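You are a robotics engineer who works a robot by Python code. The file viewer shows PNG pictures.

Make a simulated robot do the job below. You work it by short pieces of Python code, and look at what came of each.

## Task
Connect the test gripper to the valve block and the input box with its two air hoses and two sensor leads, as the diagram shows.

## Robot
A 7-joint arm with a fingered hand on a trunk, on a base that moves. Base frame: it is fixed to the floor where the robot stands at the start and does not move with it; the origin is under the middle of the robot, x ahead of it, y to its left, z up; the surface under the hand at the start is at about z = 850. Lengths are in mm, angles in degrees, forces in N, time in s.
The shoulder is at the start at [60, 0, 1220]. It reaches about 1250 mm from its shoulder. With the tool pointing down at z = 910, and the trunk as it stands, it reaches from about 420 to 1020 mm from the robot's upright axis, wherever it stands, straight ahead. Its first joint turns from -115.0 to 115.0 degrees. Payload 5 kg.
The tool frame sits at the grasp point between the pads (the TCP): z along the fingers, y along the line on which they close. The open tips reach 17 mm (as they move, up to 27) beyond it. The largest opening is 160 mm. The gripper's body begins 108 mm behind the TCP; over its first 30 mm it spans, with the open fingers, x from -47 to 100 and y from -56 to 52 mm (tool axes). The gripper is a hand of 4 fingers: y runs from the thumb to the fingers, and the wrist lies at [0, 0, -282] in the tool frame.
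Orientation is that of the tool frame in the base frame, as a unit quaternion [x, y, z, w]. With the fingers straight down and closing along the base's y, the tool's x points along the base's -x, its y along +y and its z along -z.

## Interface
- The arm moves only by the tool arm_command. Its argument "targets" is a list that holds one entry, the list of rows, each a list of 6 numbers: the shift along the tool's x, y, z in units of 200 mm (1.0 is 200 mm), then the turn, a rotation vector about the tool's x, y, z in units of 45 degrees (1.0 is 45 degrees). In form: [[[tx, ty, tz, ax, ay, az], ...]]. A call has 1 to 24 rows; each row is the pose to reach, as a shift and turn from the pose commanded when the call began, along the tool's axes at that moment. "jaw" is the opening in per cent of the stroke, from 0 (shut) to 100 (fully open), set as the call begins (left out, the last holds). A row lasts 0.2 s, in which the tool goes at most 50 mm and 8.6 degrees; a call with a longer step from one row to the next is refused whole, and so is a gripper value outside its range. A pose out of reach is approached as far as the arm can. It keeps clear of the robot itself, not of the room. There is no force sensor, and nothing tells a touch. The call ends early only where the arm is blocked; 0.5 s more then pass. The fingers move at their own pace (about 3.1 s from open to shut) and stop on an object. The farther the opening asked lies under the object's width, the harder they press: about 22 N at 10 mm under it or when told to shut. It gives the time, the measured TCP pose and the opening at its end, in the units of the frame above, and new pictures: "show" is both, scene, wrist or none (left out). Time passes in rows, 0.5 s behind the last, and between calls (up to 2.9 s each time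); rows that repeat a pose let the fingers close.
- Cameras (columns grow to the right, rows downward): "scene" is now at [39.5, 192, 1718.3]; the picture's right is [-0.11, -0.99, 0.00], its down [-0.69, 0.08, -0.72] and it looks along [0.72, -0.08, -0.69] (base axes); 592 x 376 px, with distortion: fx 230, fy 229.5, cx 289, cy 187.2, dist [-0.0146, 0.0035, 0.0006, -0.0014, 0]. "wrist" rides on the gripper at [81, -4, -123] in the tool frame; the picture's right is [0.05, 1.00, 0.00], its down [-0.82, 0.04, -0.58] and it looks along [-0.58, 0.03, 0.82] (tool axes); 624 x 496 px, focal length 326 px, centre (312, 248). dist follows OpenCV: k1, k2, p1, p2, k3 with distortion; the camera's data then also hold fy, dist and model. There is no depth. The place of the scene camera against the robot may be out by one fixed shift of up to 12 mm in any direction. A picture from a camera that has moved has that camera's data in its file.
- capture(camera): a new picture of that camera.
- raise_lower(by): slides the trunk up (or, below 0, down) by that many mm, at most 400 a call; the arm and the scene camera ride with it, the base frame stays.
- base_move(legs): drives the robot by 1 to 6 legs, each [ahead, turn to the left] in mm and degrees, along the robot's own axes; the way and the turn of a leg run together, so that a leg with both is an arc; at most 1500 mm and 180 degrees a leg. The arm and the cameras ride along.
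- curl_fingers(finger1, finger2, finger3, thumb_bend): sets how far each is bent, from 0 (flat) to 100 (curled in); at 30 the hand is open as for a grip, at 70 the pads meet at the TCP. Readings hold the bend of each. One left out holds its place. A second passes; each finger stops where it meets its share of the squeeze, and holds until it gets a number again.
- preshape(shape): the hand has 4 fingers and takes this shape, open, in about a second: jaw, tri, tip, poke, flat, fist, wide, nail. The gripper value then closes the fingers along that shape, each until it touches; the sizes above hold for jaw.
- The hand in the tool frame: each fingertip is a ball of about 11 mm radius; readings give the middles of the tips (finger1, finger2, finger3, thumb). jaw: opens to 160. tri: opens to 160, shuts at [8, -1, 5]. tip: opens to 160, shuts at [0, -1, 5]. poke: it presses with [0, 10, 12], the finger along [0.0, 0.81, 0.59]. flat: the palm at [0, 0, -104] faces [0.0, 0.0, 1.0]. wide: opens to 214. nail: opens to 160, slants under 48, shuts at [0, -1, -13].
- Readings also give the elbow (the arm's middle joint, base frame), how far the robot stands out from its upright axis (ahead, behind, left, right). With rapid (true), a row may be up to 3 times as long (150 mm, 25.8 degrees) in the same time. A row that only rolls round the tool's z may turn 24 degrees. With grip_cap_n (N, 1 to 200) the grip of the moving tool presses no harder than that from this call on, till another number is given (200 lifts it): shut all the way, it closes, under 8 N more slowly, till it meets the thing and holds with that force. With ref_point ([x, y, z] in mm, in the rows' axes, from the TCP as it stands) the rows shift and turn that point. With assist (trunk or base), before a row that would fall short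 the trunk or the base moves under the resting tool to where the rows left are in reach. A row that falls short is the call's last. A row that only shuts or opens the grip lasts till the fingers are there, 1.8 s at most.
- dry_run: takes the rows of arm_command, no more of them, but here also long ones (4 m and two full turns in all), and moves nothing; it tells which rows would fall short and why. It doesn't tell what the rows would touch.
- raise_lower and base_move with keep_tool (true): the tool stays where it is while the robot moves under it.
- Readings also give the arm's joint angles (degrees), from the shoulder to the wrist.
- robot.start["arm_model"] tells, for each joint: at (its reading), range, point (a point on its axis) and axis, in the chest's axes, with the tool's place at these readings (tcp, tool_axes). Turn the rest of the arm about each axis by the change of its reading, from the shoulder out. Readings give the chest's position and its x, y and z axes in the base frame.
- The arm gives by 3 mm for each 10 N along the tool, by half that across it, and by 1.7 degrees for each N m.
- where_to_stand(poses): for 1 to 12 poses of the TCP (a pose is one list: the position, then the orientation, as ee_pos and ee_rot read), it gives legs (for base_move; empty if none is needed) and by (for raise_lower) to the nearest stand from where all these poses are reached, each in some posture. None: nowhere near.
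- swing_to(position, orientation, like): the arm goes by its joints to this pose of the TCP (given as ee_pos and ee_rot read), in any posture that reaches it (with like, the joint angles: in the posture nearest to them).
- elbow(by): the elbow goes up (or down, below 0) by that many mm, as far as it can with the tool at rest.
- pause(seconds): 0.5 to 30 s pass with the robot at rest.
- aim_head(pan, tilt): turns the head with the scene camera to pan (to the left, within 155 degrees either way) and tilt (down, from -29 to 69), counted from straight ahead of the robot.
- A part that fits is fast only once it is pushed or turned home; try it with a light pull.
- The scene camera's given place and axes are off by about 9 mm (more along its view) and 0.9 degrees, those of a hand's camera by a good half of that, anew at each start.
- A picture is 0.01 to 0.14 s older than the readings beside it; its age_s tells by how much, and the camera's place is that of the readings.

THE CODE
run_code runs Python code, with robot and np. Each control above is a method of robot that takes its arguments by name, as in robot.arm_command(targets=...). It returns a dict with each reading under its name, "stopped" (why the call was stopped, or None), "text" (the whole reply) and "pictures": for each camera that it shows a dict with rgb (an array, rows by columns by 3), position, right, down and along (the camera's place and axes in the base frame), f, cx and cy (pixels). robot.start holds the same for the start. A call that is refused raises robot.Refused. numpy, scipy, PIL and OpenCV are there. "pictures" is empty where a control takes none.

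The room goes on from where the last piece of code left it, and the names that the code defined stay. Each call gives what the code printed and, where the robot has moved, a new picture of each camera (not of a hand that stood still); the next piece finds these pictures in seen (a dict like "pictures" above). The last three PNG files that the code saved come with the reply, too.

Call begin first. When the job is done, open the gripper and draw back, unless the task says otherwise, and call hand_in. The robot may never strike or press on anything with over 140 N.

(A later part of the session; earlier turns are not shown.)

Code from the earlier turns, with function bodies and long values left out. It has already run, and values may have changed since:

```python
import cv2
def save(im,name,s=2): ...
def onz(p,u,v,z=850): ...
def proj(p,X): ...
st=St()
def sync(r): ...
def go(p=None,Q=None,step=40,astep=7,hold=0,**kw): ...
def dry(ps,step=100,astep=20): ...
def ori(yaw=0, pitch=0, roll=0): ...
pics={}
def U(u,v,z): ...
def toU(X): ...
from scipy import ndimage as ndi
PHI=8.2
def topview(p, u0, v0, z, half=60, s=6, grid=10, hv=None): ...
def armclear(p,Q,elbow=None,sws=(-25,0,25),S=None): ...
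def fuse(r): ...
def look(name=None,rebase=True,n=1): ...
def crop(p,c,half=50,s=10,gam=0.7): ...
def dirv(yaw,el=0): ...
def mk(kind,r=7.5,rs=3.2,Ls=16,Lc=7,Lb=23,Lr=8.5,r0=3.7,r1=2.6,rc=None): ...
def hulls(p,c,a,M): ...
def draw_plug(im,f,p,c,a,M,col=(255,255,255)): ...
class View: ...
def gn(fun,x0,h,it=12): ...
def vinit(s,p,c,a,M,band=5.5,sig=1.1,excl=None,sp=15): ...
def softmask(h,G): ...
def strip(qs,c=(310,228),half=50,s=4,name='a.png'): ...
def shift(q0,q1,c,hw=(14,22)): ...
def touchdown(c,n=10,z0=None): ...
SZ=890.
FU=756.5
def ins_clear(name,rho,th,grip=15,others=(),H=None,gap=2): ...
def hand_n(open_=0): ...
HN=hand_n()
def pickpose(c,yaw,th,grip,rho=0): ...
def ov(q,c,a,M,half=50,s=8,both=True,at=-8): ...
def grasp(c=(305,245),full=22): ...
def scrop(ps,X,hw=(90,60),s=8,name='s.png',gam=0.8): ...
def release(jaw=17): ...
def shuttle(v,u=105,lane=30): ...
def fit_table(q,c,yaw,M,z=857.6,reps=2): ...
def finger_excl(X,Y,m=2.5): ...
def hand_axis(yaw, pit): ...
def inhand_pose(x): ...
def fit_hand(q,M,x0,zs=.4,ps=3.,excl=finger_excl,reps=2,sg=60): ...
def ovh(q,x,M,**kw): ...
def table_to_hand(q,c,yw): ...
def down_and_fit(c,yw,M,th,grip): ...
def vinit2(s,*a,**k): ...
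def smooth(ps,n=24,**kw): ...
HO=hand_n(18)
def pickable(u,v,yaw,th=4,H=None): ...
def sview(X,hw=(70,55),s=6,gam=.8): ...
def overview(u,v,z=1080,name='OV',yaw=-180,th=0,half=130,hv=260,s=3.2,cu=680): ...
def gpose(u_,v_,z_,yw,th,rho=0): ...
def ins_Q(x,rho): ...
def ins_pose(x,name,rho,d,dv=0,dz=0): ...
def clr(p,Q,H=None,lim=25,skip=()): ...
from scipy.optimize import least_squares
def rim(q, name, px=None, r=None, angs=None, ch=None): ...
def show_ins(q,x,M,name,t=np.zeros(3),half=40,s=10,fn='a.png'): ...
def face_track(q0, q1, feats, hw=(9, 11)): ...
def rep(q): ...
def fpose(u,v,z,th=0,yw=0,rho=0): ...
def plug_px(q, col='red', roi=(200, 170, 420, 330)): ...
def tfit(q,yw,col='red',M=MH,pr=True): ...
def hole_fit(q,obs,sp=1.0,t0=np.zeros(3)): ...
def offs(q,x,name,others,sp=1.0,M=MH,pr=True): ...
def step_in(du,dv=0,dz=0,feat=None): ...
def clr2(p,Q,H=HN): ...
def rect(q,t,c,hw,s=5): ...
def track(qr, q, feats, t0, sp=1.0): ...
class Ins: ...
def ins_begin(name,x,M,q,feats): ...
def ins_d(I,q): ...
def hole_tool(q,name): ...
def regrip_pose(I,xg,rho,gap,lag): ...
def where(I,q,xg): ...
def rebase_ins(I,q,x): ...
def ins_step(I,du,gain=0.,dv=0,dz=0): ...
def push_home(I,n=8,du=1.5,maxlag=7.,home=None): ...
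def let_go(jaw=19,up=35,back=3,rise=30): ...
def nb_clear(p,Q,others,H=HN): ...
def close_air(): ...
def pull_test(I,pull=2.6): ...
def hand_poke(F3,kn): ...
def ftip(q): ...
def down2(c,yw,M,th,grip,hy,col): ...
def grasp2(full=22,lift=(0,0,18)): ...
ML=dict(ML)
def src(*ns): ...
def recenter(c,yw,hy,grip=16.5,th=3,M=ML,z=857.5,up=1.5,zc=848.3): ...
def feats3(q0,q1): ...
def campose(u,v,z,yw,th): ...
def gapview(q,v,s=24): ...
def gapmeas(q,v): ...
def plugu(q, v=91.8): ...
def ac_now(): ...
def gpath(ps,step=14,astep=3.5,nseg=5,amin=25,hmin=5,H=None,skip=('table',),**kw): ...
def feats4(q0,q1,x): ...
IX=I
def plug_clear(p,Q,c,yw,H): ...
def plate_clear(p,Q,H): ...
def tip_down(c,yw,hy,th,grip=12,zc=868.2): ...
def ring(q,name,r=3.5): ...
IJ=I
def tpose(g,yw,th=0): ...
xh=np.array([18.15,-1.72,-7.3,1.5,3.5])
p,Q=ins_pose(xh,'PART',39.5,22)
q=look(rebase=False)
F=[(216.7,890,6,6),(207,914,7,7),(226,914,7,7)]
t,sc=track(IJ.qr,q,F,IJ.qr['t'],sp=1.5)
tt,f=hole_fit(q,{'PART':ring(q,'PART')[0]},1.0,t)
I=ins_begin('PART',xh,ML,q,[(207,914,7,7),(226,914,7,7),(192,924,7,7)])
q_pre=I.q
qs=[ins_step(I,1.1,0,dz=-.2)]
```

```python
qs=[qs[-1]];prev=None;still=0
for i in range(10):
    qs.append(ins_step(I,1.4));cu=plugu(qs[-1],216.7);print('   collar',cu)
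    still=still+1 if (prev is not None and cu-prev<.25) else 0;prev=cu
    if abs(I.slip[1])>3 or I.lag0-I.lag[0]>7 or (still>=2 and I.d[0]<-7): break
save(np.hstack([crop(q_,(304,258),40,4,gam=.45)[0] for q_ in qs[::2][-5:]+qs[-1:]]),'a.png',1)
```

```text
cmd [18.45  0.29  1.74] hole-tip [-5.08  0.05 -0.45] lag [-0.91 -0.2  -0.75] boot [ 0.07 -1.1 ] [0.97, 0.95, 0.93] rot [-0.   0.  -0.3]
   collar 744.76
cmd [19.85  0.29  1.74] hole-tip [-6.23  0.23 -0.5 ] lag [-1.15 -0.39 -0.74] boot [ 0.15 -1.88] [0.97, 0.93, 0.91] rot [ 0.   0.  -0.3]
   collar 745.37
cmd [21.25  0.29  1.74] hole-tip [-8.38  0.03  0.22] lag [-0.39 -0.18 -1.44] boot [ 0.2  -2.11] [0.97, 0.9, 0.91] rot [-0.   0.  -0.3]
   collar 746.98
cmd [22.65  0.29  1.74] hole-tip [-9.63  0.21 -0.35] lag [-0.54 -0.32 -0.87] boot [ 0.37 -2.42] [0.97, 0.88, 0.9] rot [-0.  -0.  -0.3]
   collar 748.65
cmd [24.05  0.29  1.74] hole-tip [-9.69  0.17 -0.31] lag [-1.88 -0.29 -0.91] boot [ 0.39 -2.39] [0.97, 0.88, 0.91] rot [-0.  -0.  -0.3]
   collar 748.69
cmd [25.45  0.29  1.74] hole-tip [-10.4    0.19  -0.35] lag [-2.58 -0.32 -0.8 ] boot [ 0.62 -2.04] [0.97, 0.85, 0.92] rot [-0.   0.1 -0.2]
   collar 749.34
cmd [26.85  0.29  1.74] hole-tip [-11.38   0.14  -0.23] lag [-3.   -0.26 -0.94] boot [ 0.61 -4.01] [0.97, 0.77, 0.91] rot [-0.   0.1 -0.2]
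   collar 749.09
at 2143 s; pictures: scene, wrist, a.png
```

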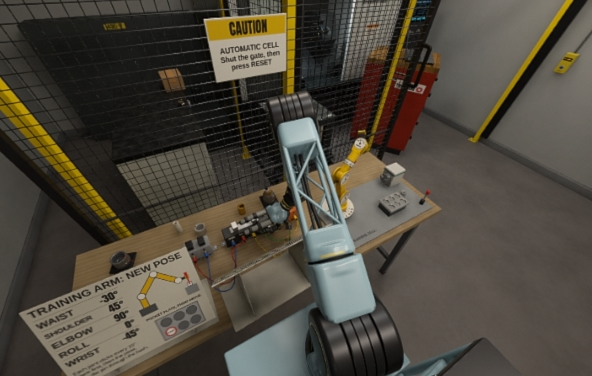

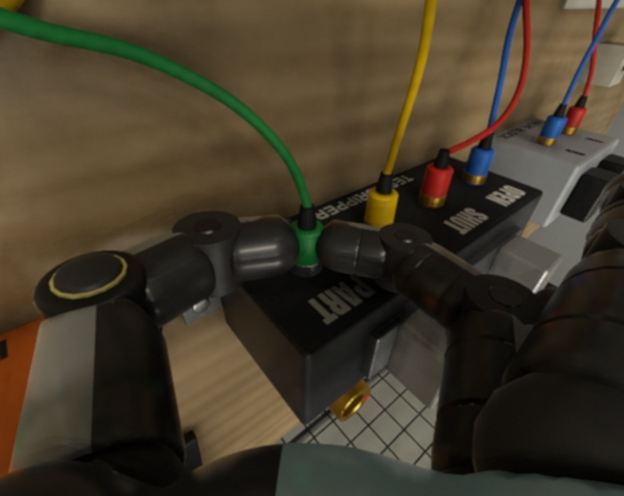

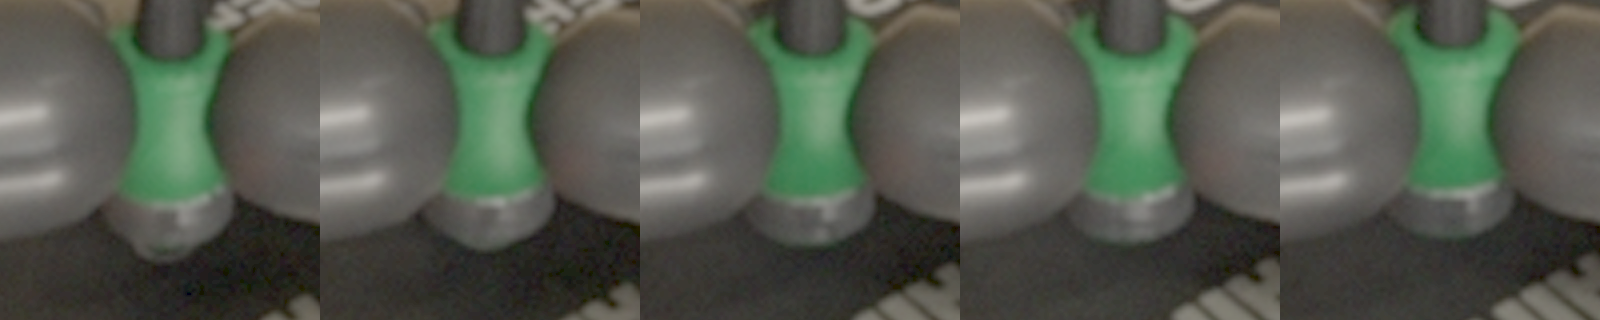

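```python
d=pull_test(I,pull=2.4);print(plugu(I.q,216.7))
ins_step(I,2.5);ins_step(I,I.lag[0]-I.lag0);print(plugu(I.q,216.7))
r=release(13);q1=look(rebase=False);where(I,q1,xh);print(plugu(q1,216.7));IP=I
p1=st.p+U(-2,0,0);p2=p1+U(-2,0,0)+st.R.apply([0,0,-24])
ok=gpath([(p1,st.R),(p2,st.R)],step=6,H=HO,hmin=0,amin=10)
ok=ok and gpath([(p2+U(-8,0,50),st.R),gpose(730,215,1000,0,0,15),campose(752,245,1135,0,-10)],step=16,astep=4,H=HO,hmin=2,amin=10)
q=look('PART_done');print(gapmeas(q,216.7),gapmeas(q,266.7),gapmeas(q,316.6))
save((255*(np.hstack([gapview(q,v_,20) for v_ in(316.6,266.7,216.7)])/255.)**.6).astype(np.uint8),'a.png',1)
```

```text
cmd [24.35  0.29  1.74] hole-tip [-11.45   0.07  -0.14] lag [-0.43 -0.2  -1.08] boot [ 0.62 -3.87] [0.97, 0.78, 0.91] rot [-0.   0.  -0.3]
cmd [21.85  0.29  1.74] hole-tip [-11.36   0.01  -0.15] lag [ 1.99 -0.15 -1.08] boot [ 0.82 -3.35] [0.96, 0.8, 0.89] rot [-0.  -0.  -0.3]
cmd [19.94  0.29  1.74] hole-tip [-10.8    0.05  -0.21] lag [ 3.34 -0.21 -1.01] boot [ 0.58 -2.95] [0.97, 0.82, 0.9] rot [ 0.   0.  -0.3]
cmd [19.37  0.29  1.74] hole-tip [-10.8   -0.02  -0.1 ] lag [ 3.87 -0.21 -1.11] boot [ 0.59 -2.94] [0.97, 0.83, 0.91] rot [-0.   0.1 -0.4]
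cmd [21.75  0.29  1.74] hole-tip [-10.9   -0.04  -0.03] lag [ 1.6  -0.19 -1.17] boot [ 0.62 -3.04] [0.97, 0.83, 0.91] rot [-0.   0.2 -0.4]
749.0
cmd [24.25  0.29  1.74] hole-tip [-11.05  -0.06   0.04] lag [-0.75 -0.17 -1.23] boot [ 0.74 -3.29] [0.97, 0.83, 0.91] rot [-0.   0.2 -0.4]
cmd [22.    0.29  1.74] hole-tip [-10.96  -0.06  -0.03] lag [ 1.42 -0.11 -1.19] boot [ 0.71 -3.27] [0.97, 0.82, 0.91] rot [-0.1  0.1 -0.3]
749.02
hole [-14.85  -0.65  -7.03] axis [-1.    0.02  0.06] socket axis at the pinch y,z [-0.98 -7.92] dist 14.877403926267531
749.11
ok hand (8.0, 'grip') arm 75 (array([ 596.,  150., 1551.]), [(74, 'tarm')], [12.6, 58.2, -11.6, 108.1, -112.3, -53.4, 11.5])
ok hand (14.2, 'box') arm 75 (array([ 558.,  418., 1586.]), [(173, 'board')], [-25.5, 54.3, -37.0, 97.6, -142.2, -52.2, 60.7])
(np.float64(756.04), np.float64(747.67), np.float64(8.36), array([ 753. ,  249.2, 1137.9])) (np.float64(755.15), np.float64(747.72), np.float64(7.44), array([ 753. ,  249.2, 1137.9])) (np.float64(755.19), np.float64(747.52), np.float64(7.67), array([ 753. ,  249.2, 1137.9]))
at 2160 s; pictures: scene, wrist, a.png
```

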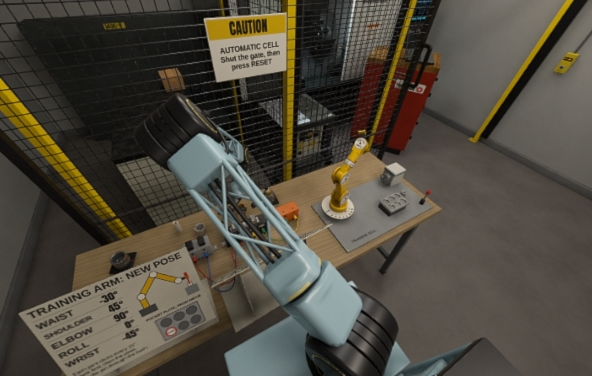

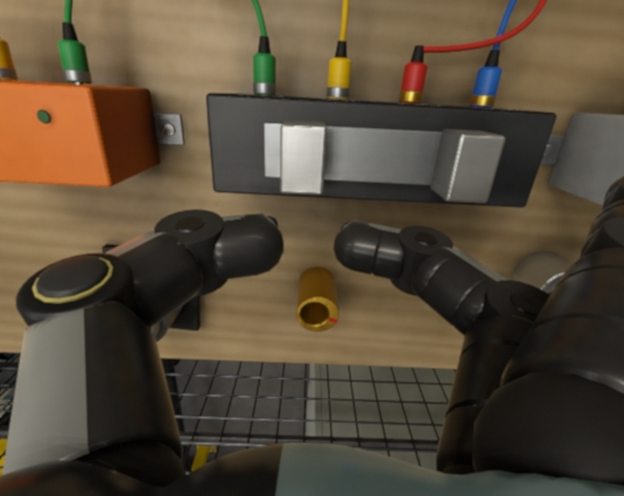

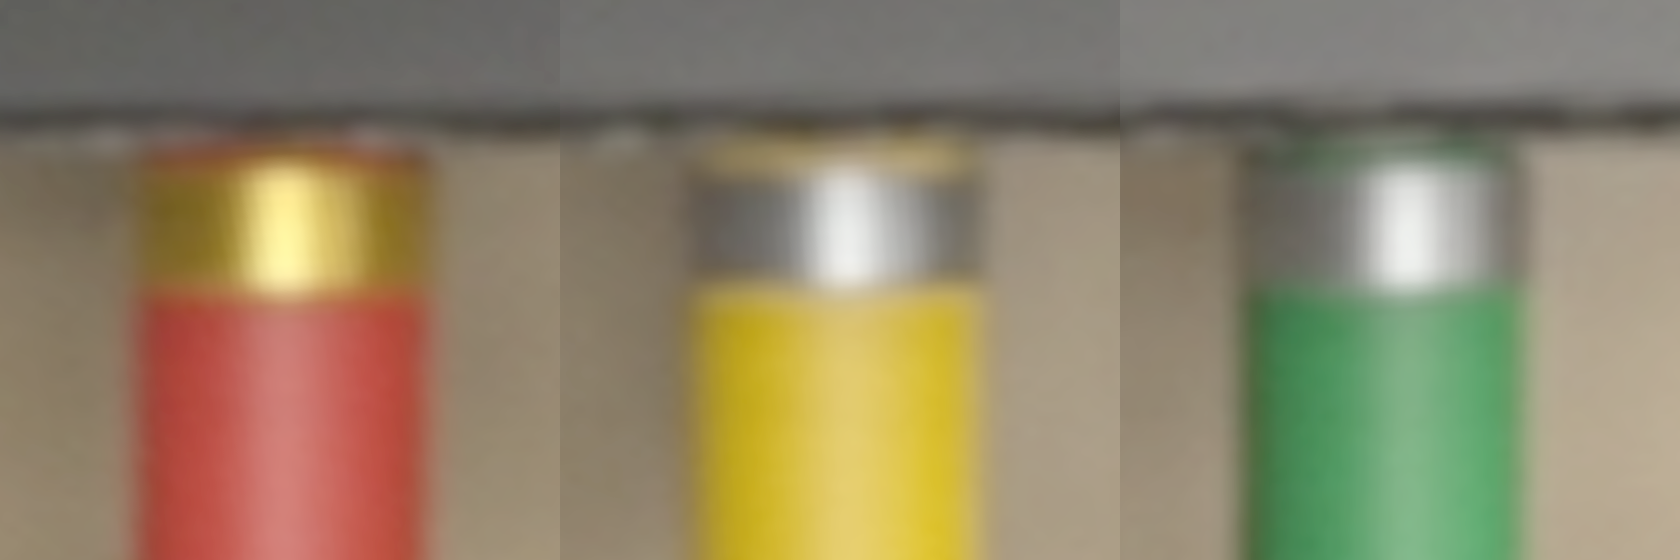

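```python
ok=gpath([campose(753,516,1135,0,-10)],step=30,H=HO,hmin=5);qa=look('AB_done');print(gapmeas(qa,541.25),gapmeas(qa,491.25))
ok=gpath([campose(753,66,1135,0,-10)],step=35,H=HO,hmin=5);qb=look('XY_done');print(gapmeas(qb,91.8),gapmeas(qb,41.8))
save((255*(np.hstack([gapview(qa,541.25,17),gapview(qa,491.25,17),gapview(qb,91.8,17),gapview(qb,41.8,17)])/255.)**.6).astype(np.uint8),'a.png',1)
ok=gpath([campose(690,110,1170,0,-18)],step=25,H=HO,hmin=8);q1=look('loops2')
save(topview(q1,670,110,854,130,3.5,grid=50,hv=200),'b.png',1)
```

```text
ok hand (38.1, 'grip') arm 172 (array([ 498.,  538., 1564.]), [(173, 'board2')], [-43.4, 57.4, -35.3, 88.2, -141.0, -58.1, 83.2])
(np.float64(754.91), np.float64(747.55), np.float64(7.36), array([ 756.8,  515.2, 1140.3])) (np.float64(755.26), np.float64(747.68), np.float64(7.58), array([ 756.8,  515.2, 1140.3]))
ok hand (39.5, 'grip') arm 170 (array([ 596.,  307., 1570.]), [(162, 'board')], [-10.3, 56.4, -37.4, 92.8, -144.8, -53.7, 49.1])
(np.float64(756.8), np.float64(747.84), np.float64(8.96), array([ 755.6,   68.7, 1136.1])) (np.float64(756.88), np.float64(748.79), np.float64(8.09), array([ 755.6,   68.7, 1136.1]))
ok hand (48.4, 'grip') arm 163 (array([ 565.,  363., 1597.]), [(175, 'board')], [-18.7, 53.0, -43.3, 102.5, -146.3, -58.4, 49.4])
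at 2169 s; pictures: scene, wrist, a.png, b.png
```

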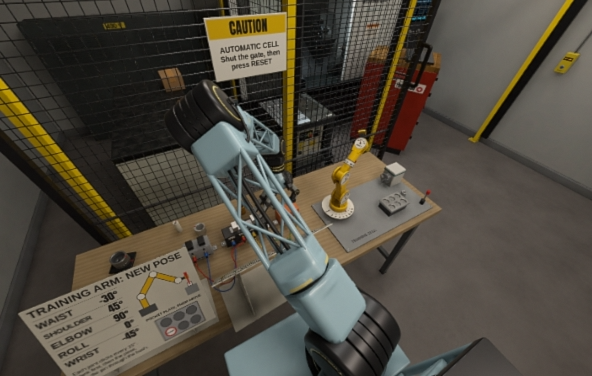

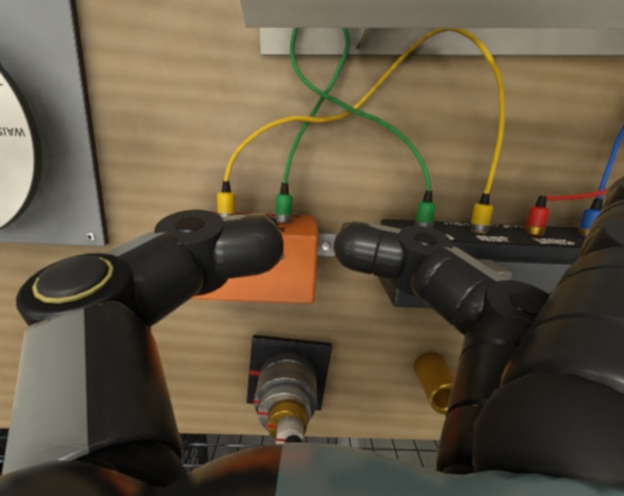

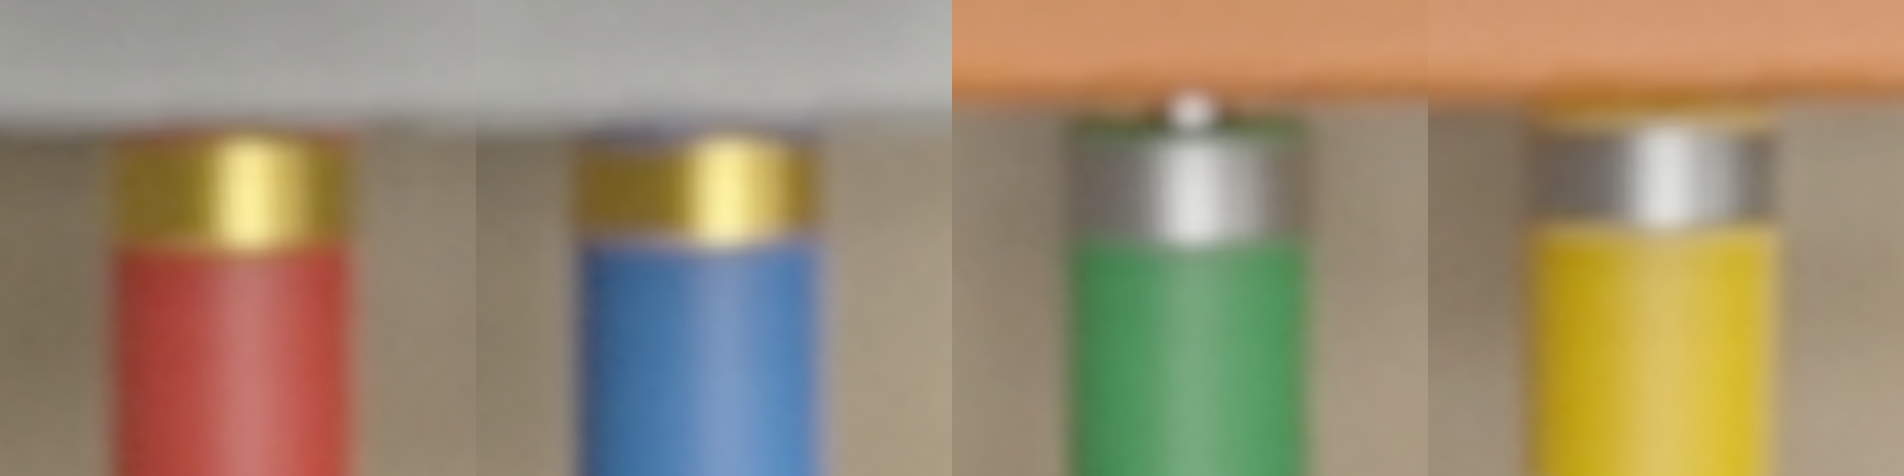

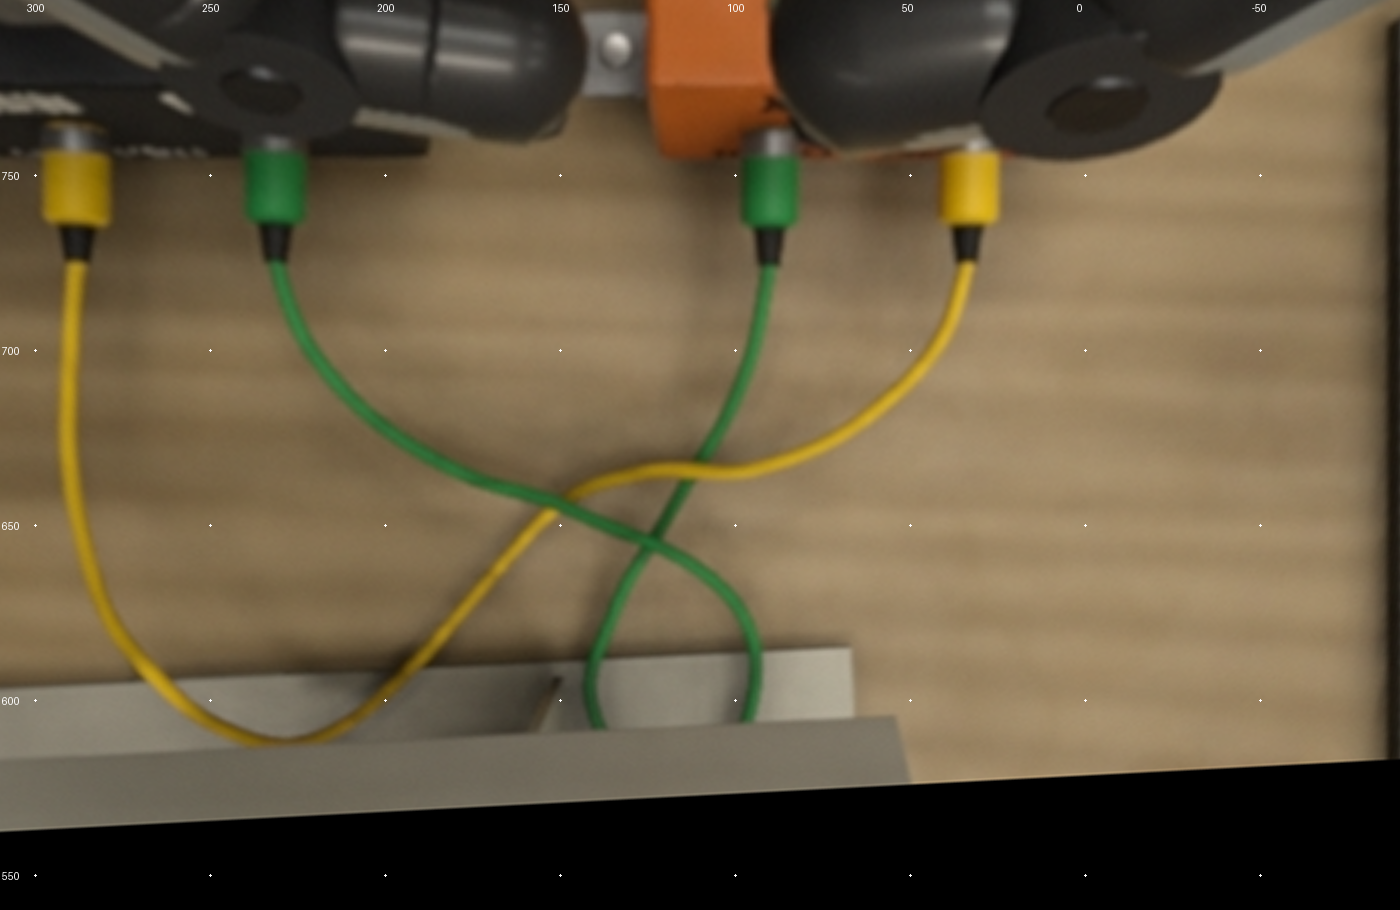

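```python
def flip_pose(dist,rho,th=-4,dv=0,dz=0,yw=180):
    Q=ori(PHI+yw,th,rho);return U(FU-dist,91.8+dv,SZ+dz)-Q.apply([0,-1.5,-9.5]),Q
for rho in(10,14,18,22):
    for H_,nm in((HN,'shut'),(HO,'open')):
        p,Q=flip_pose(17.5,rho);print(rho,nm,clr2(p,Q,H_),nb_clear(p,Q,['Y'],H_),nb_clear(p,Q,['PART'],H_),clr(p,Q,H_),armclear(p,Q))
print(st.r['joint angles'],[ (j['range']) for j in robot.start['arm_model']['joints']] if 'joints' in robot.start['arm_model'] else robot.start['arm_model'])
for sg in(1,-1):
    tr=[(U(760,100,1080),ori(PHI,0))]+[(U(760,100,1080),ori(PHI+sg*a_,0)) for a_ in(60,120,180)]+[flip_pose(18.5,15)]
    print(sg,dry(tr)[:330])
```

```text
10 shut {'pinch': np.float64(4.8), 'rest': np.float64(7.1), 'at': [30.0, 97.0, -44.0], 'table': np.float64(29.0), 'board': np.float64(85.7)} -0.1 39.6 {'box': 4.8, 'grip': 16.5} [(152, 'board'), (152, 'board'), (152, 'board')]
10 open {'pinch': np.float64(4.8), 'rest': np.float64(7.1), 'at': [30.0, 97.0, -44.0], 'table': np.float64(27.5), 'board': np.float64(85.7)} -2.8 33.8 {'box': 4.8, 'grip': 12.0} [(152, 'board'), (152, 'board'), (152, 'board')]
14 shut {'pinch': np.float64(4.8), 'rest': np.float64(10.4), 'at': [30.0, 101.0, -40.0], 'table': np.float64(26.4), 'board': np.float64(85.8)} 2.6 35.2 {'box': 4.8, 'grip': 14.9} [(151, 'board'), (151, 'board'), (151, 'board')]
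14 open {'pinch': np.float64(4.8), 'rest': np.float64(10.4), 'at': [30.0, 101.0, -40.0], 'table': np.float64(24.2), 'board': np.float64(85.8)} 0.6 29.1 {'box': 4.8, 'grip': 10.7, 'table': 24.2} [(151, 'board'), (151, 'board'), (151, 'board')]
18 shut {'pinch': np.float64(4.8), 'rest': np.float64(13.9), 'at': [30.0, 101.0, -40.0], 'table': np.float64(23.5), 'board': np.float64(86.2)} 5.3 31.3 {'box': 4.8, 'grip': 13.6, 'table': 23.5} [(149, 'board'), (149, 'board'), (149, 'board')]
18 open {'pinch': np.float64(4.8), 'rest': np.float64(13.9), 'at': [30.0, 101.0, -40.0], 'table': np.float64(20.7), 'board': np.float64(86.2)} 3.6 25.0 {'box': 4.8, 'grip': 9.7, 'table': 20.7} [(149, 'board'), (149, 'board'), (149, 'board')]
22 shut {'pinch': np.float64(4.8), 'rest': np.float64(17.8), 'at': [30.0, 105.0, -36.0], 'table': np.float64(20.6), 'board': np.float64(86.6)} 8.1 28.0 {'box': 4.8, 'grip': 12.6, 'table': 20.6} [(146, 'board'), (146, 'board'), (146, 'board')]
22 open {'pinch': np.float64(4.8), 'rest': np.float64(17.8), 'at': [30.0, 105.0, -36.0], 'table': np.float64(17.2), 'board': np.float64(86.6)} 6.4 21.7 {'box': 4.8, 'grip': 9.0, 'table': 17.2} [(146, 'board'), (146, 'board'), (146, 'board')]
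[-18.7, 53.1, -43.3, 102.3, -146.4, -58.7, 49.5] {'at': [25.72, 22.23, 37.46, 111.83, -17.12, 51.47, -69.53], 'range': [[-112.0, 112.0], [-18.0, 155.0], [-147.0, 147.0], [2.0, 147.0], [-164.0, 164.0], [-115.0, 115.0], [-172.0, 172.0]], 'point': [[59.9, -0.1, -99.9], [59.9, -0.1, 0.1], [110.9, -24.7, 138.7], [270.0, -72.1, 449.2], [406.6, -34.7, 389.7], [636.3, 51.0, 194.5], [636.3, 51.0, 124.5]], 'axis': [[0.0001, 0.0001, -1.0], [0.434, 0.9009, 0.0001], [0.3407, -0.1642, 0.9257], [-0.1627, 0.9595, 0.2301], [0.7329, 0.2736, -0.6229], [-0.3499, 0.9368, -0.0002], [0.0001, -0.0002, -1.0]], 'slides': [False, False, False, False, False, False, False], 'tcp': [636.3, 51.0, -87.2], 'tool_axes': [[-1.0, -0.0002, -0.0001], [-0.0002, 1.0, -0.0002], [0.0001, -0.0002, -1.0]]}
1 would fall short: row 10, 11 (row 10: joint 7 at its end (1 is at the shoulder); short by 0.0 mm and 24.0 degrees; another posture of the arm reaches the last pose; with assist the robot looks for a place from which the rows are in reach)
fingertips at the last pose, as now bent (base frame): [[763.0, 80.0, 931.0], [720.0, 174.0
-1 would fall short: row 9, 10, 11 (row 9: joint 7 at its end (1 is at the shoulder); short by 0.0 mm and 5.0 degrees; another posture of the arm reaches the last pose; with assist the robot looks for a place from which the rows are in reach)
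fingertips at the last pose, as now bent (base frame): [[763.0, 80.0, 931.0], [720.0, 174.
at 2169 s; pictures: scene, wrist
```

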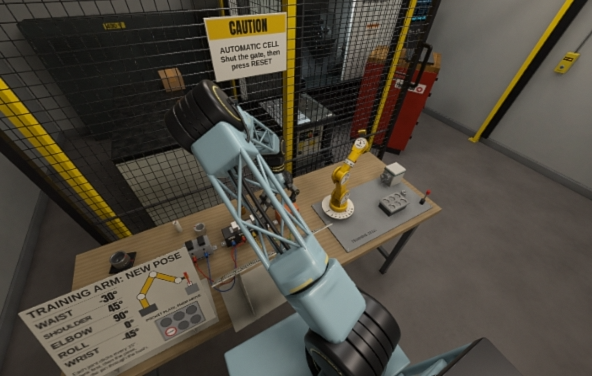

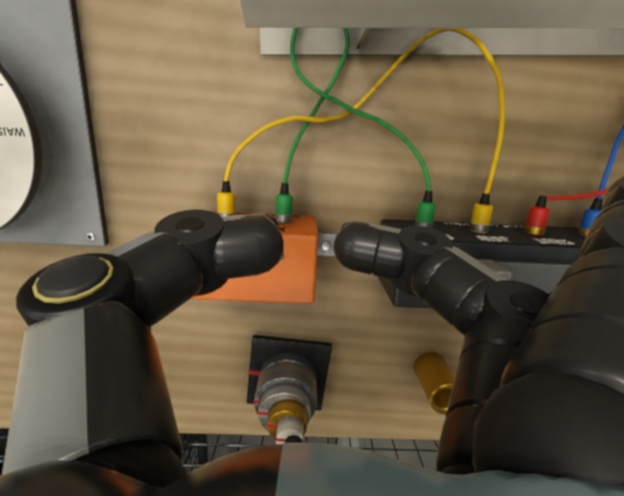

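```python
ok=gpath([(U(770,200,1150),ori(PHI,5)),(U(800,280,1380),ori(PHI,35))],step=40,astep=7,H=HO,hmin=10)
J=list(st.r['joint angles']);print(J)
like=J[:4]+[J[4]+180,-J[5],J[6]-180 if J[6]>0 else J[6]+180];print(like)
if ok:
    r=robot.swing_to(position=list(map(float,st.p)),orientation=list(map(float,st.R.as_quat())),like=[float(np.clip(a_,-170,170)) for a_ in like]);sync(r);print(r['stopped'],ac_now())
    for sg in(1,-1):
        tr=[(U(760,150,1100),ori(PHI,0))]+[(U(760,120,1080),ori(PHI+sg*a_,0)) for a_ in(60,120,180)]+[flip_pose(18.5,20)]
        print(sg,dry(tr)[:230])
```

```text
ok hand (68.3, 'grip') arm 174 (array([ 224.,  311., 1819.]), [(293, 'board')], [-70.0, 7.0, -71.3, 119.7, -165.0, -23.6, 79.2])
[-70.0, 7.0, -71.3, 119.7, -165.0, -23.6, 79.2]
[-70.0, 7.0, -71.3, 119.7, 15.0, 23.6, -100.8]
None (array([ 225.,  300., 1819.]), [(293, 'board')], [-64.9, 5.7, -65.3, 119.7, 11.6, 23.3, -98.1])
1 would fall short: row 11, 12, 13, 14 (row 11: joint 7 at its end (1 is at the shoulder); short by 0.0 mm and 12.0 degrees; another posture of the arm reaches the last pose; with assist the robot looks for a place from which the ro
-1 every row is in reach
fingertips at the last pose, as now bent (base frame): [[763.0, 87.0, 941.0], [720.0, 178.0, 901.0], [704.0, 77.0, 937.0], [714.0, 219.0, 888.0]]
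at 2180 s; pictures: scene, wrist
```

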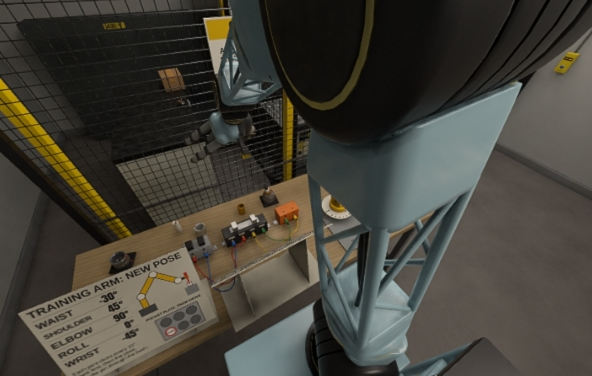

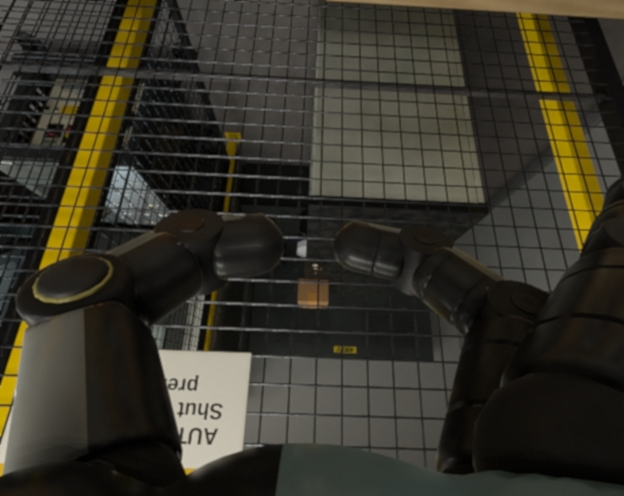

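```python
p,Q=flip_pose(19,20)
tr=[(U(780,180,1130),ori(PHI,0))]+[(U(770,140,1090),ori(PHI-a_,0)) for a_ in(60,120,180)]
ok=gpath(tr,step=40,astep=8,H=HO,hmin=10,nseg=10);q0=look('flip0')
pu=p+Q.apply([0,0,-26])
ok=ok and gpath([(pu+U(-3,-4,45),Q),(pu,Q)],step=14,astep=4,H=HO,hmin=4);q=look('flip1',rebase=False)
def showX(q,t=np.zeros(3),half=60,s=7,gap=1.3):
    c=U(*(np.array([FU-gap,91.8,SZ])+t));im,f,fi=crop(q,(305,240),half,s,gam=.6);im0=im.copy();draw_plug(im,f,q,c,U(1,0,0),ML)
    E=np.array([U(*(np.array([FU,v_,928])+t)) for v_ in(13,120)]);cv2.polylines(im,[np.round(f(proj(q,E))).astype(np.int32)],False,(0,255,255),1);return np.hstack([im0,im])
save(showX(q),'a.png',1)
```

```text
ok hand (113.9, 'tarm') arm 162 (array([ 540.,  509., 1538.]), [(158, 'board')], [-39.0, 63.1, -73.7, 110.1, 68.4, 66.9, 27.1])
ok hand (9.1, 'box') arm 106 (array([ 553.,  562., 1391.]), [(82, 'board')], [-42.5, 79.7, -62.9, 116.3, 89.3, 41.3, 19.7])
at 2193 s; pictures: scene, wrist, a.png
```

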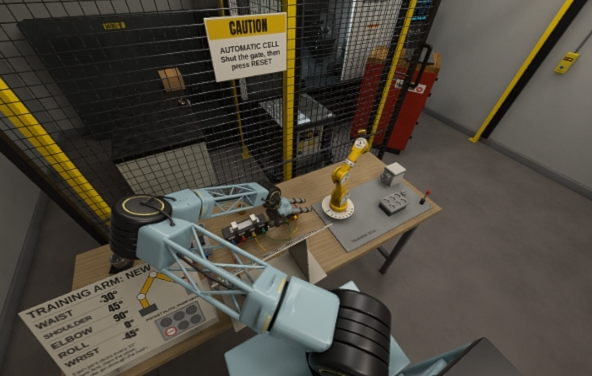

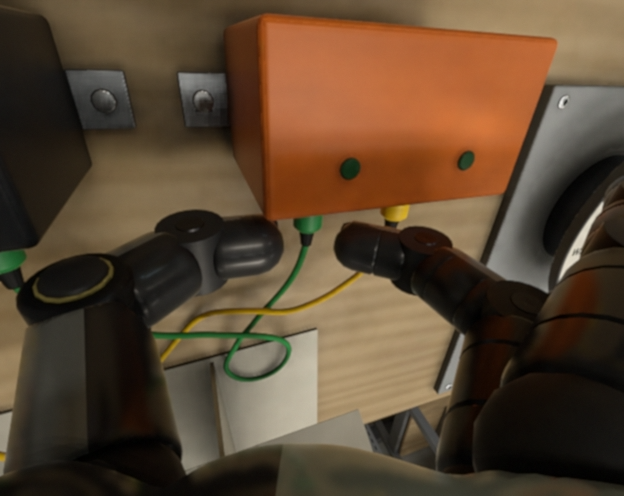

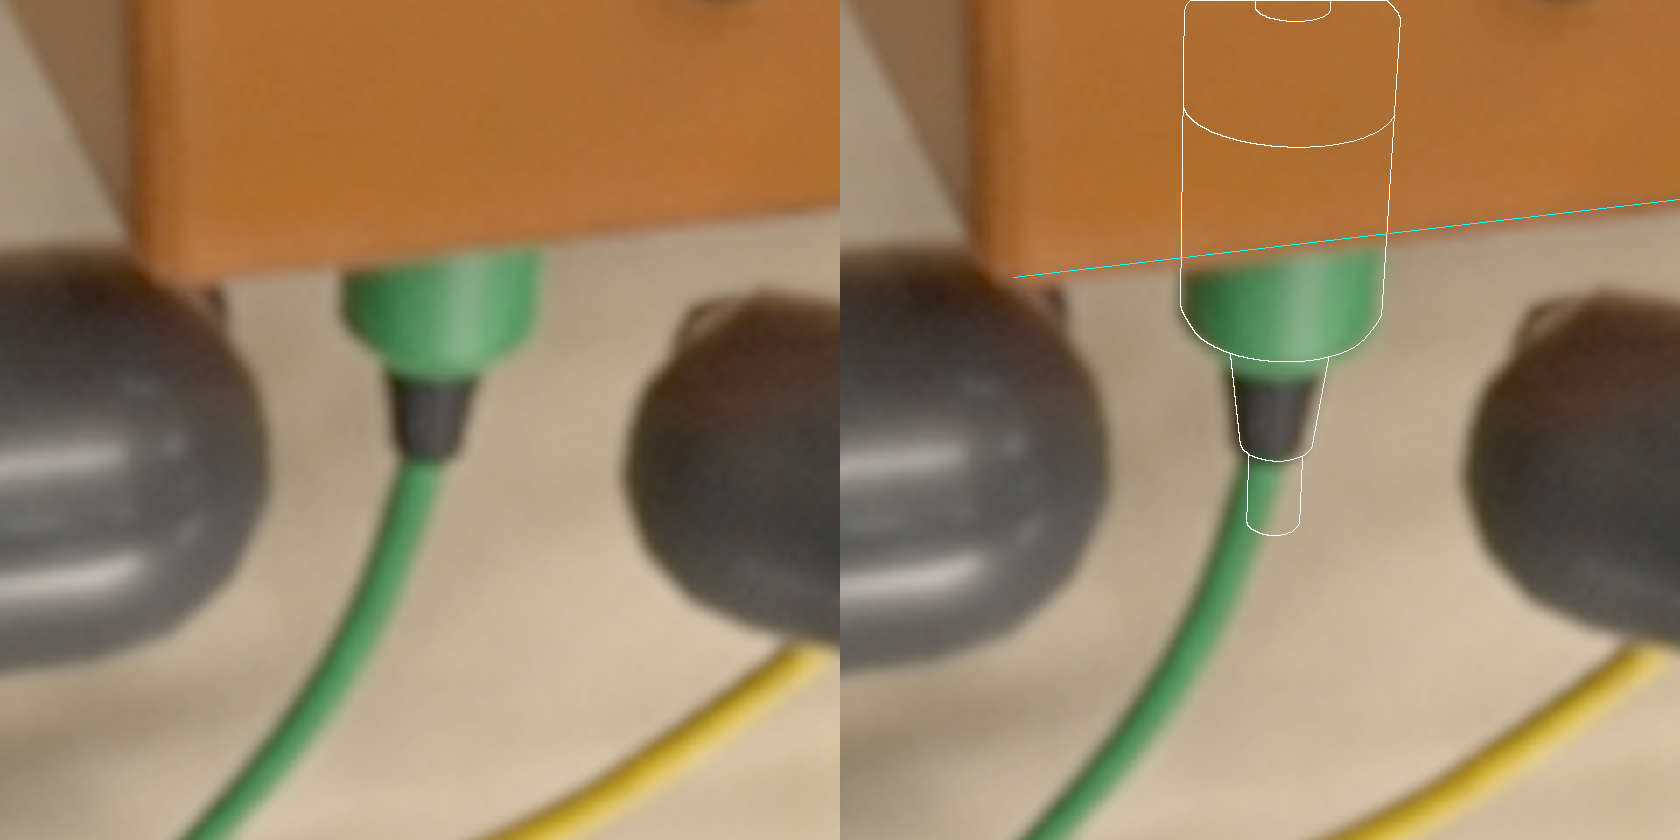

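```python
r=robot.elbow(by=200);st.r=r;print(ac_now())
def led_px(q,P):
    u0,v0=np.round(proj(q,U(*P))[0]).astype(int);out=None
    for it in range(2):
        a=q['rgb'][v0-18:v0+19,u0-18:u0+19].astype(float);f=(a[...,0]-a[...,1])/(a[...,0]+a[...,1]+1);bg=np.median(f);lo=np.percentile(f,3)
        w=np.clip((bg-f)/(bg-lo)*1.6-.3,0,1);lab,n=ndi.label(w>0);k=np.argmax(ndi.sum(w,lab,range(1,n+1)))+1;w=w*(lab==k);yy,xx=np.mgrid[-18:19,-18:19]
        out=np.array([u0+(w*xx).sum()/w.sum(),v0+(w*yy).sum()/w.sum()]);u0,v0=np.round(out).astype(int)
    return out
for q_ in(IX.qr,pics['Y_done'],pics['XY_done']):
    t_=q_.get('t',np.zeros(3));print([(toU(onz(q_,*led_px(q_,np.array([773,v_,928.5])+t_),928.5+t_[2]))-t_).round(2) for v_ in(41.8,91.8)])
q=look('flip1',rebase=False);print([(toU(onz(q,*led_px(q,np.array([773,v_,928.5])),928.5))).round(2) for v_ in(41.8,91.8)])
```

```text
(array([ 581.,  342., 1583.]), [(157, 'board')], [-13.8, 54.1, -24.2, 116.3, -1.7, 7.7, 91.0])
[array([776.34,  41.66, 928.5 ]), array([776.32,  92.11, 928.5 ])]
[array([774.02,  41.96, 928.5 ]), array([774.07,  92.6 , 928.5 ])]
[array([774.11,  41.87, 928.5 ]), array([774.05,  92.33, 928.5 ])]
[array([772.86,  39.42, 928.5 ]), array([772.9 ,  90.79, 928.5 ])]
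at 2197 s; pictures: scene, wrist
```

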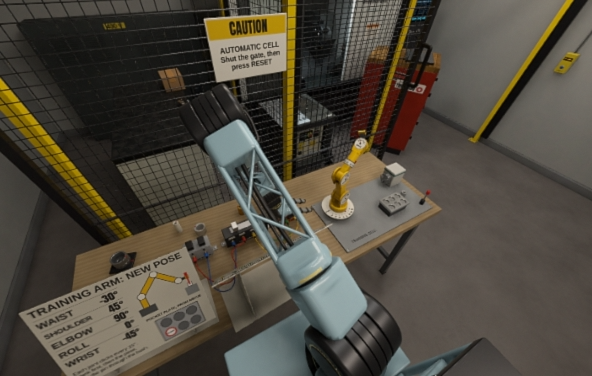

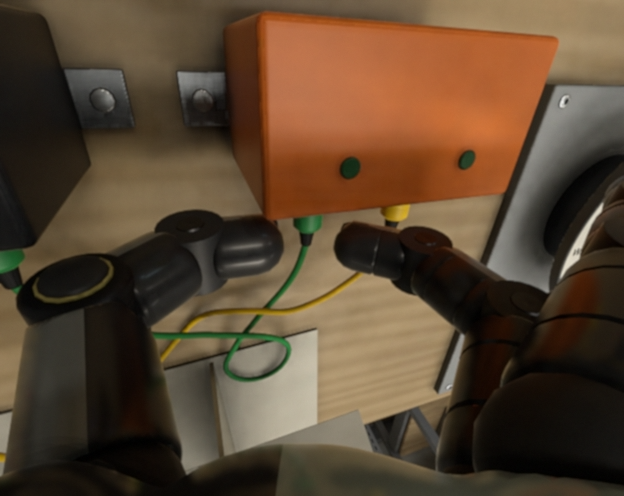

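```python
r=robot.elbow(by=-45);st.r=r;print(ac_now())
LED=[np.array([774.1,v_,930.7]) for v_ in(41.8,91.8)]
def fixL(q,t0=np.zeros(3),sp=1.5):
    ob=[led_px(q,P+t0) for P in LED]
    s=least_squares(lambda t:np.r_[np.concatenate([(proj(q,U(*(P+t)))[0]-o)/.2 for P,o in zip(LED,ob)]),(t-t0)/sp],t0);q['t']=s.x
    hT,aT=hole_tool(q,'X');g=hT-aT*hT[0]/aT[0];return g[1],g[2],hT[0]/aT[0]
q=look(rebase=False);y_,z_,dist=fixL(q);print(q['t'],y_,z_,dist)
Q=st.R
for tgt in(-1.5,-9.6,-9.6):
    if abs(z_-tgt)>.5 or abs(y_+1.5)>.5 or abs(dist-18.8)>.6:
        go(st.p+Q.apply([0,y_+1.5,z_-tgt])+U(dist-18.8,0,0),step=4);q=look(rebase=False);y_,z_,dist=fixL(q,q.get('t',np.zeros(3)));print(q['t'],round(y_,2),round(z_,2),round(dist,2))
print(ac_now());save(showX(q,q['t']),'a.png',1)
```

```text
(array([ 577.,  427., 1541.]), [(153, 'board')], [-25.8, 60.2, -39.1, 116.3, 61.9, 15.1, 33.5])
[-0.3   0.32  0.44] -0.9870637358857082 15.41553783501157 18.203452556097872
[0.11 0.13 0.19] -1.7 -1.27 18.43
[0.25 0.48 0.52] -0.65 -9.43 19.69
[0.04 0.24 0.06] -1.03 -9.81 18.87
(array([ 591.,  408., 1530.]), [(146, 'board')], [-22.6, 61.6, -36.0, 115.0, 63.0, 12.6, 31.8])
at 2204 s; pictures: scene, wrist, a.png
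```

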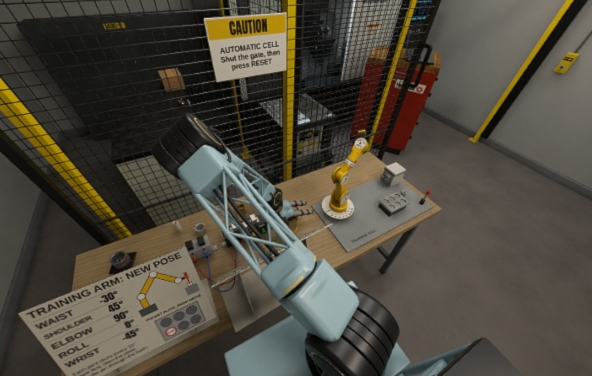

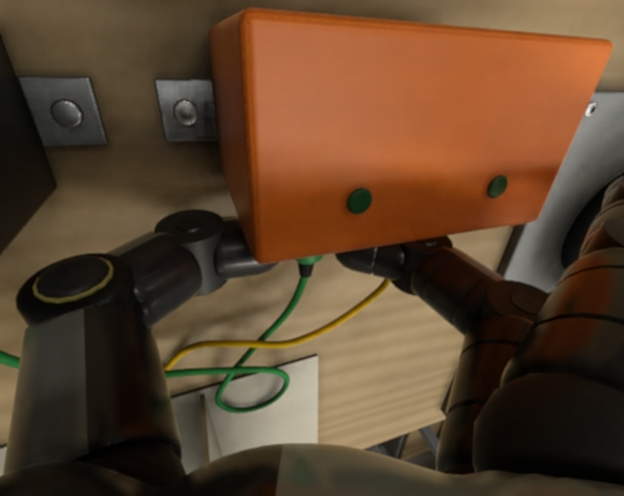

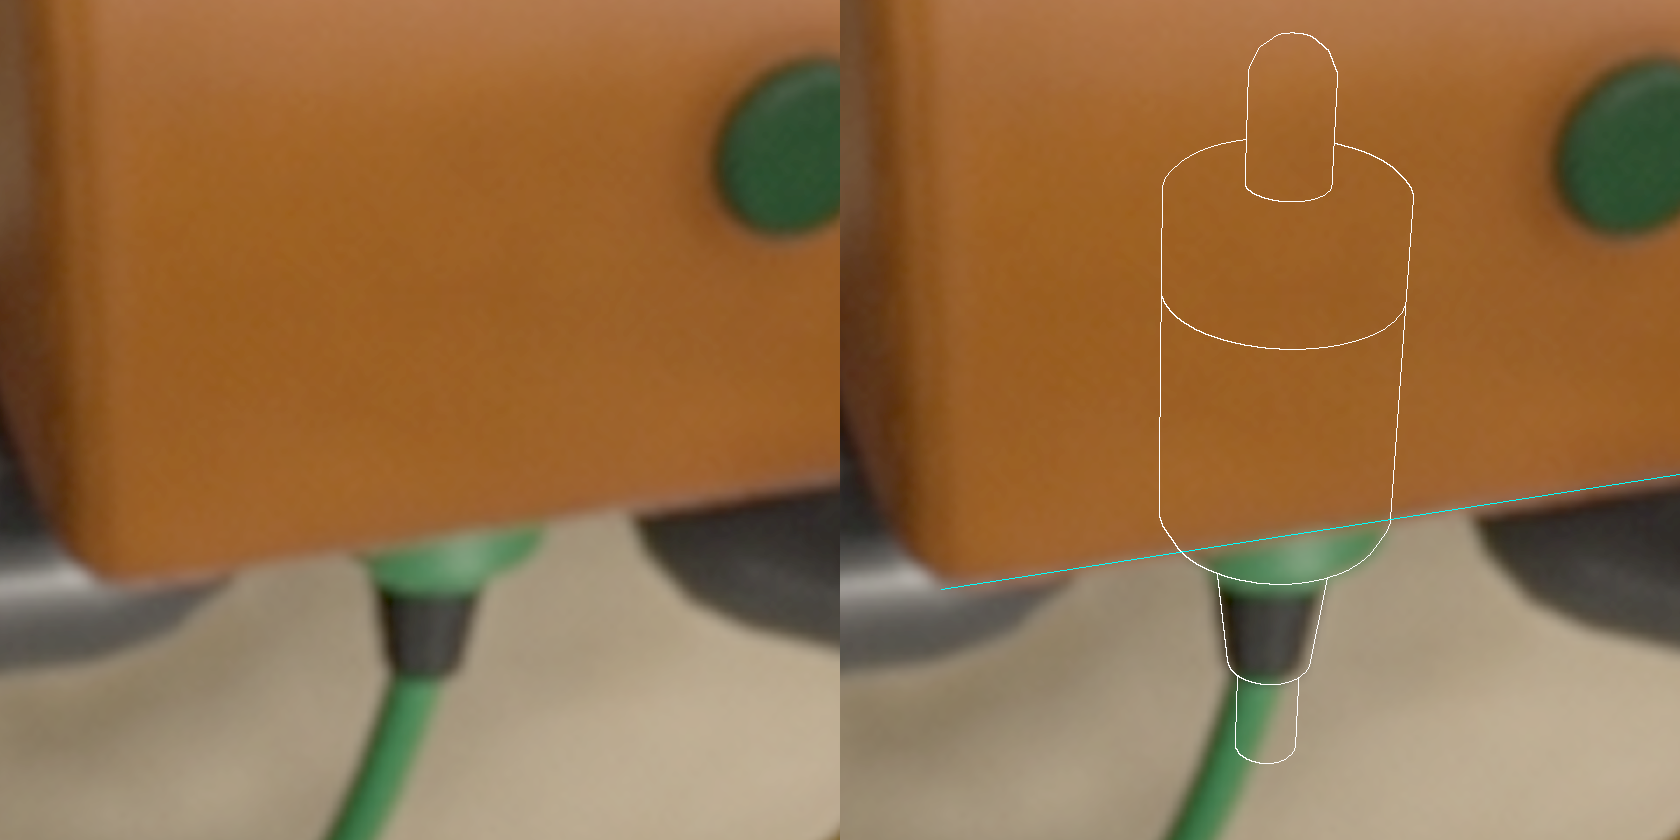

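```python
qo=q;close_air();q=look(rebase=False);print(fixL(q,qo['t']))
BP=(305,275)
def boot_u(q):
    s=shift(qo,q,BP,(8,6));px=np.array(BP)+s
    uu=np.arange(710,735,.02);m=proj(q,np.array([U(*(np.array([u_,91.8,SZ+2])+q['t'])) for u_ in uu]));k=np.argmin(abs(m[:,1]-px[1]));return round(uu[k],2),round(px[0]-m[k,0],2),s
print(boot_u(qo),boot_u(q));FX=Ins();FX.q=q;FX.cmd0=st.p.copy();FX.h0=toU(q['ee'][0])-q['t']
def fstep(du,dv=0,dz=0,rot=None):
    go(st.p+U(du,dv,dz),None if rot is None else rot*st.R);q=look(rebase=False);g=fixL(q,FX.q['t'],1.0);FX.q=q
    FX.lag=(toU(q['ee'][0])-q['t']-FX.h0)-toU(st.p-FX.cmd0);FX.b=boot_u(q);FX.dist=g[2]
    print('cmd',toU(st.p-FX.cmd0),'y,z,dist',np.round(g,2),'lag',FX.lag,'boot',FX.b);return q
qs=[]
for i in range(6):
    qs.append(fstep(1.3))
    if FX.lag[0]<-6.3 or FX.dist<16.3: break
strip([qo,qs[0],qs[-1]],c=(305,262),half=35,s=8)
```

```text
10.6 [[30.0, 102.9, 0.1], [-0.1, 15.7, -12.2], [-30.0, 102.4, 0.6], [-0.3, -19.5, -14.4]]
7.7 [[29.9, 101.0, 1.7], [-0.6, 12.5, -12.4], [-30.1, 94.2, 4.3], [0.0, -18.1, -13.5]]
[1.0, 73.0, 2.0, 58.0]
(np.float64(-1.4417782943739608), np.float64(-9.409822461854528), np.float64(18.776735682470356))
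(np.float64(721.86), np.float64(-2.16), array([ 0.01, -0.01])) (np.float64(721.7), np.float64(-2.54), array([-1.24, -0.13]))
cmd [ 1.3 -0.   0. ] y,z,dist [-1.59 -9.51 18.64] lag [-1.15 -0.16 -0.05] boot (np.float64(721.78), np.float64(-2.05), array([-1.13,  0.09]))
cmd [ 2.6 -0.   0. ] y,z,dist [-1.54 -9.52 18.45] lag [-2.26 -0.13 -0.07] boot (np.float64(721.68), np.float64(-2.26), array([-1.23,  0.6 ]))
cmd [ 3.9 -0.   0. ] y,z,dist [-1.76 -9.84 18.38] lag [-3.46 -0.44 -0.29] boot (np.float64(722.02), np.float64(-1.73), array([-1.23,  0.58]))
cmd [ 5.2 -0.   0. ] y,z,dist [-1.55 -9.59 17.52] lag [-3.92 -0.15 -0.14] boot (np.float64(722.58), np.float64(-2.27), array([-1.23,  0.78]))
cmd [ 6.5 -0.   0. ] y,z,dist [-1.72 -9.5  17.32] lag [-5.03 -0.27  0.  ] boot (np.float64(722.26), np.float64(-1.61), array([-1.07,  1.54]))
cmd [ 7.8 -0.   0. ] y,z,dist [-1.79 -9.26 16.81] lag [-5.85 -0.26  0.25] boot (np.float64(721.98), np.float64(-1.28), array([-0.86,  2.61]))
at 2220 s; pictures: scene, wrist, a.png
```

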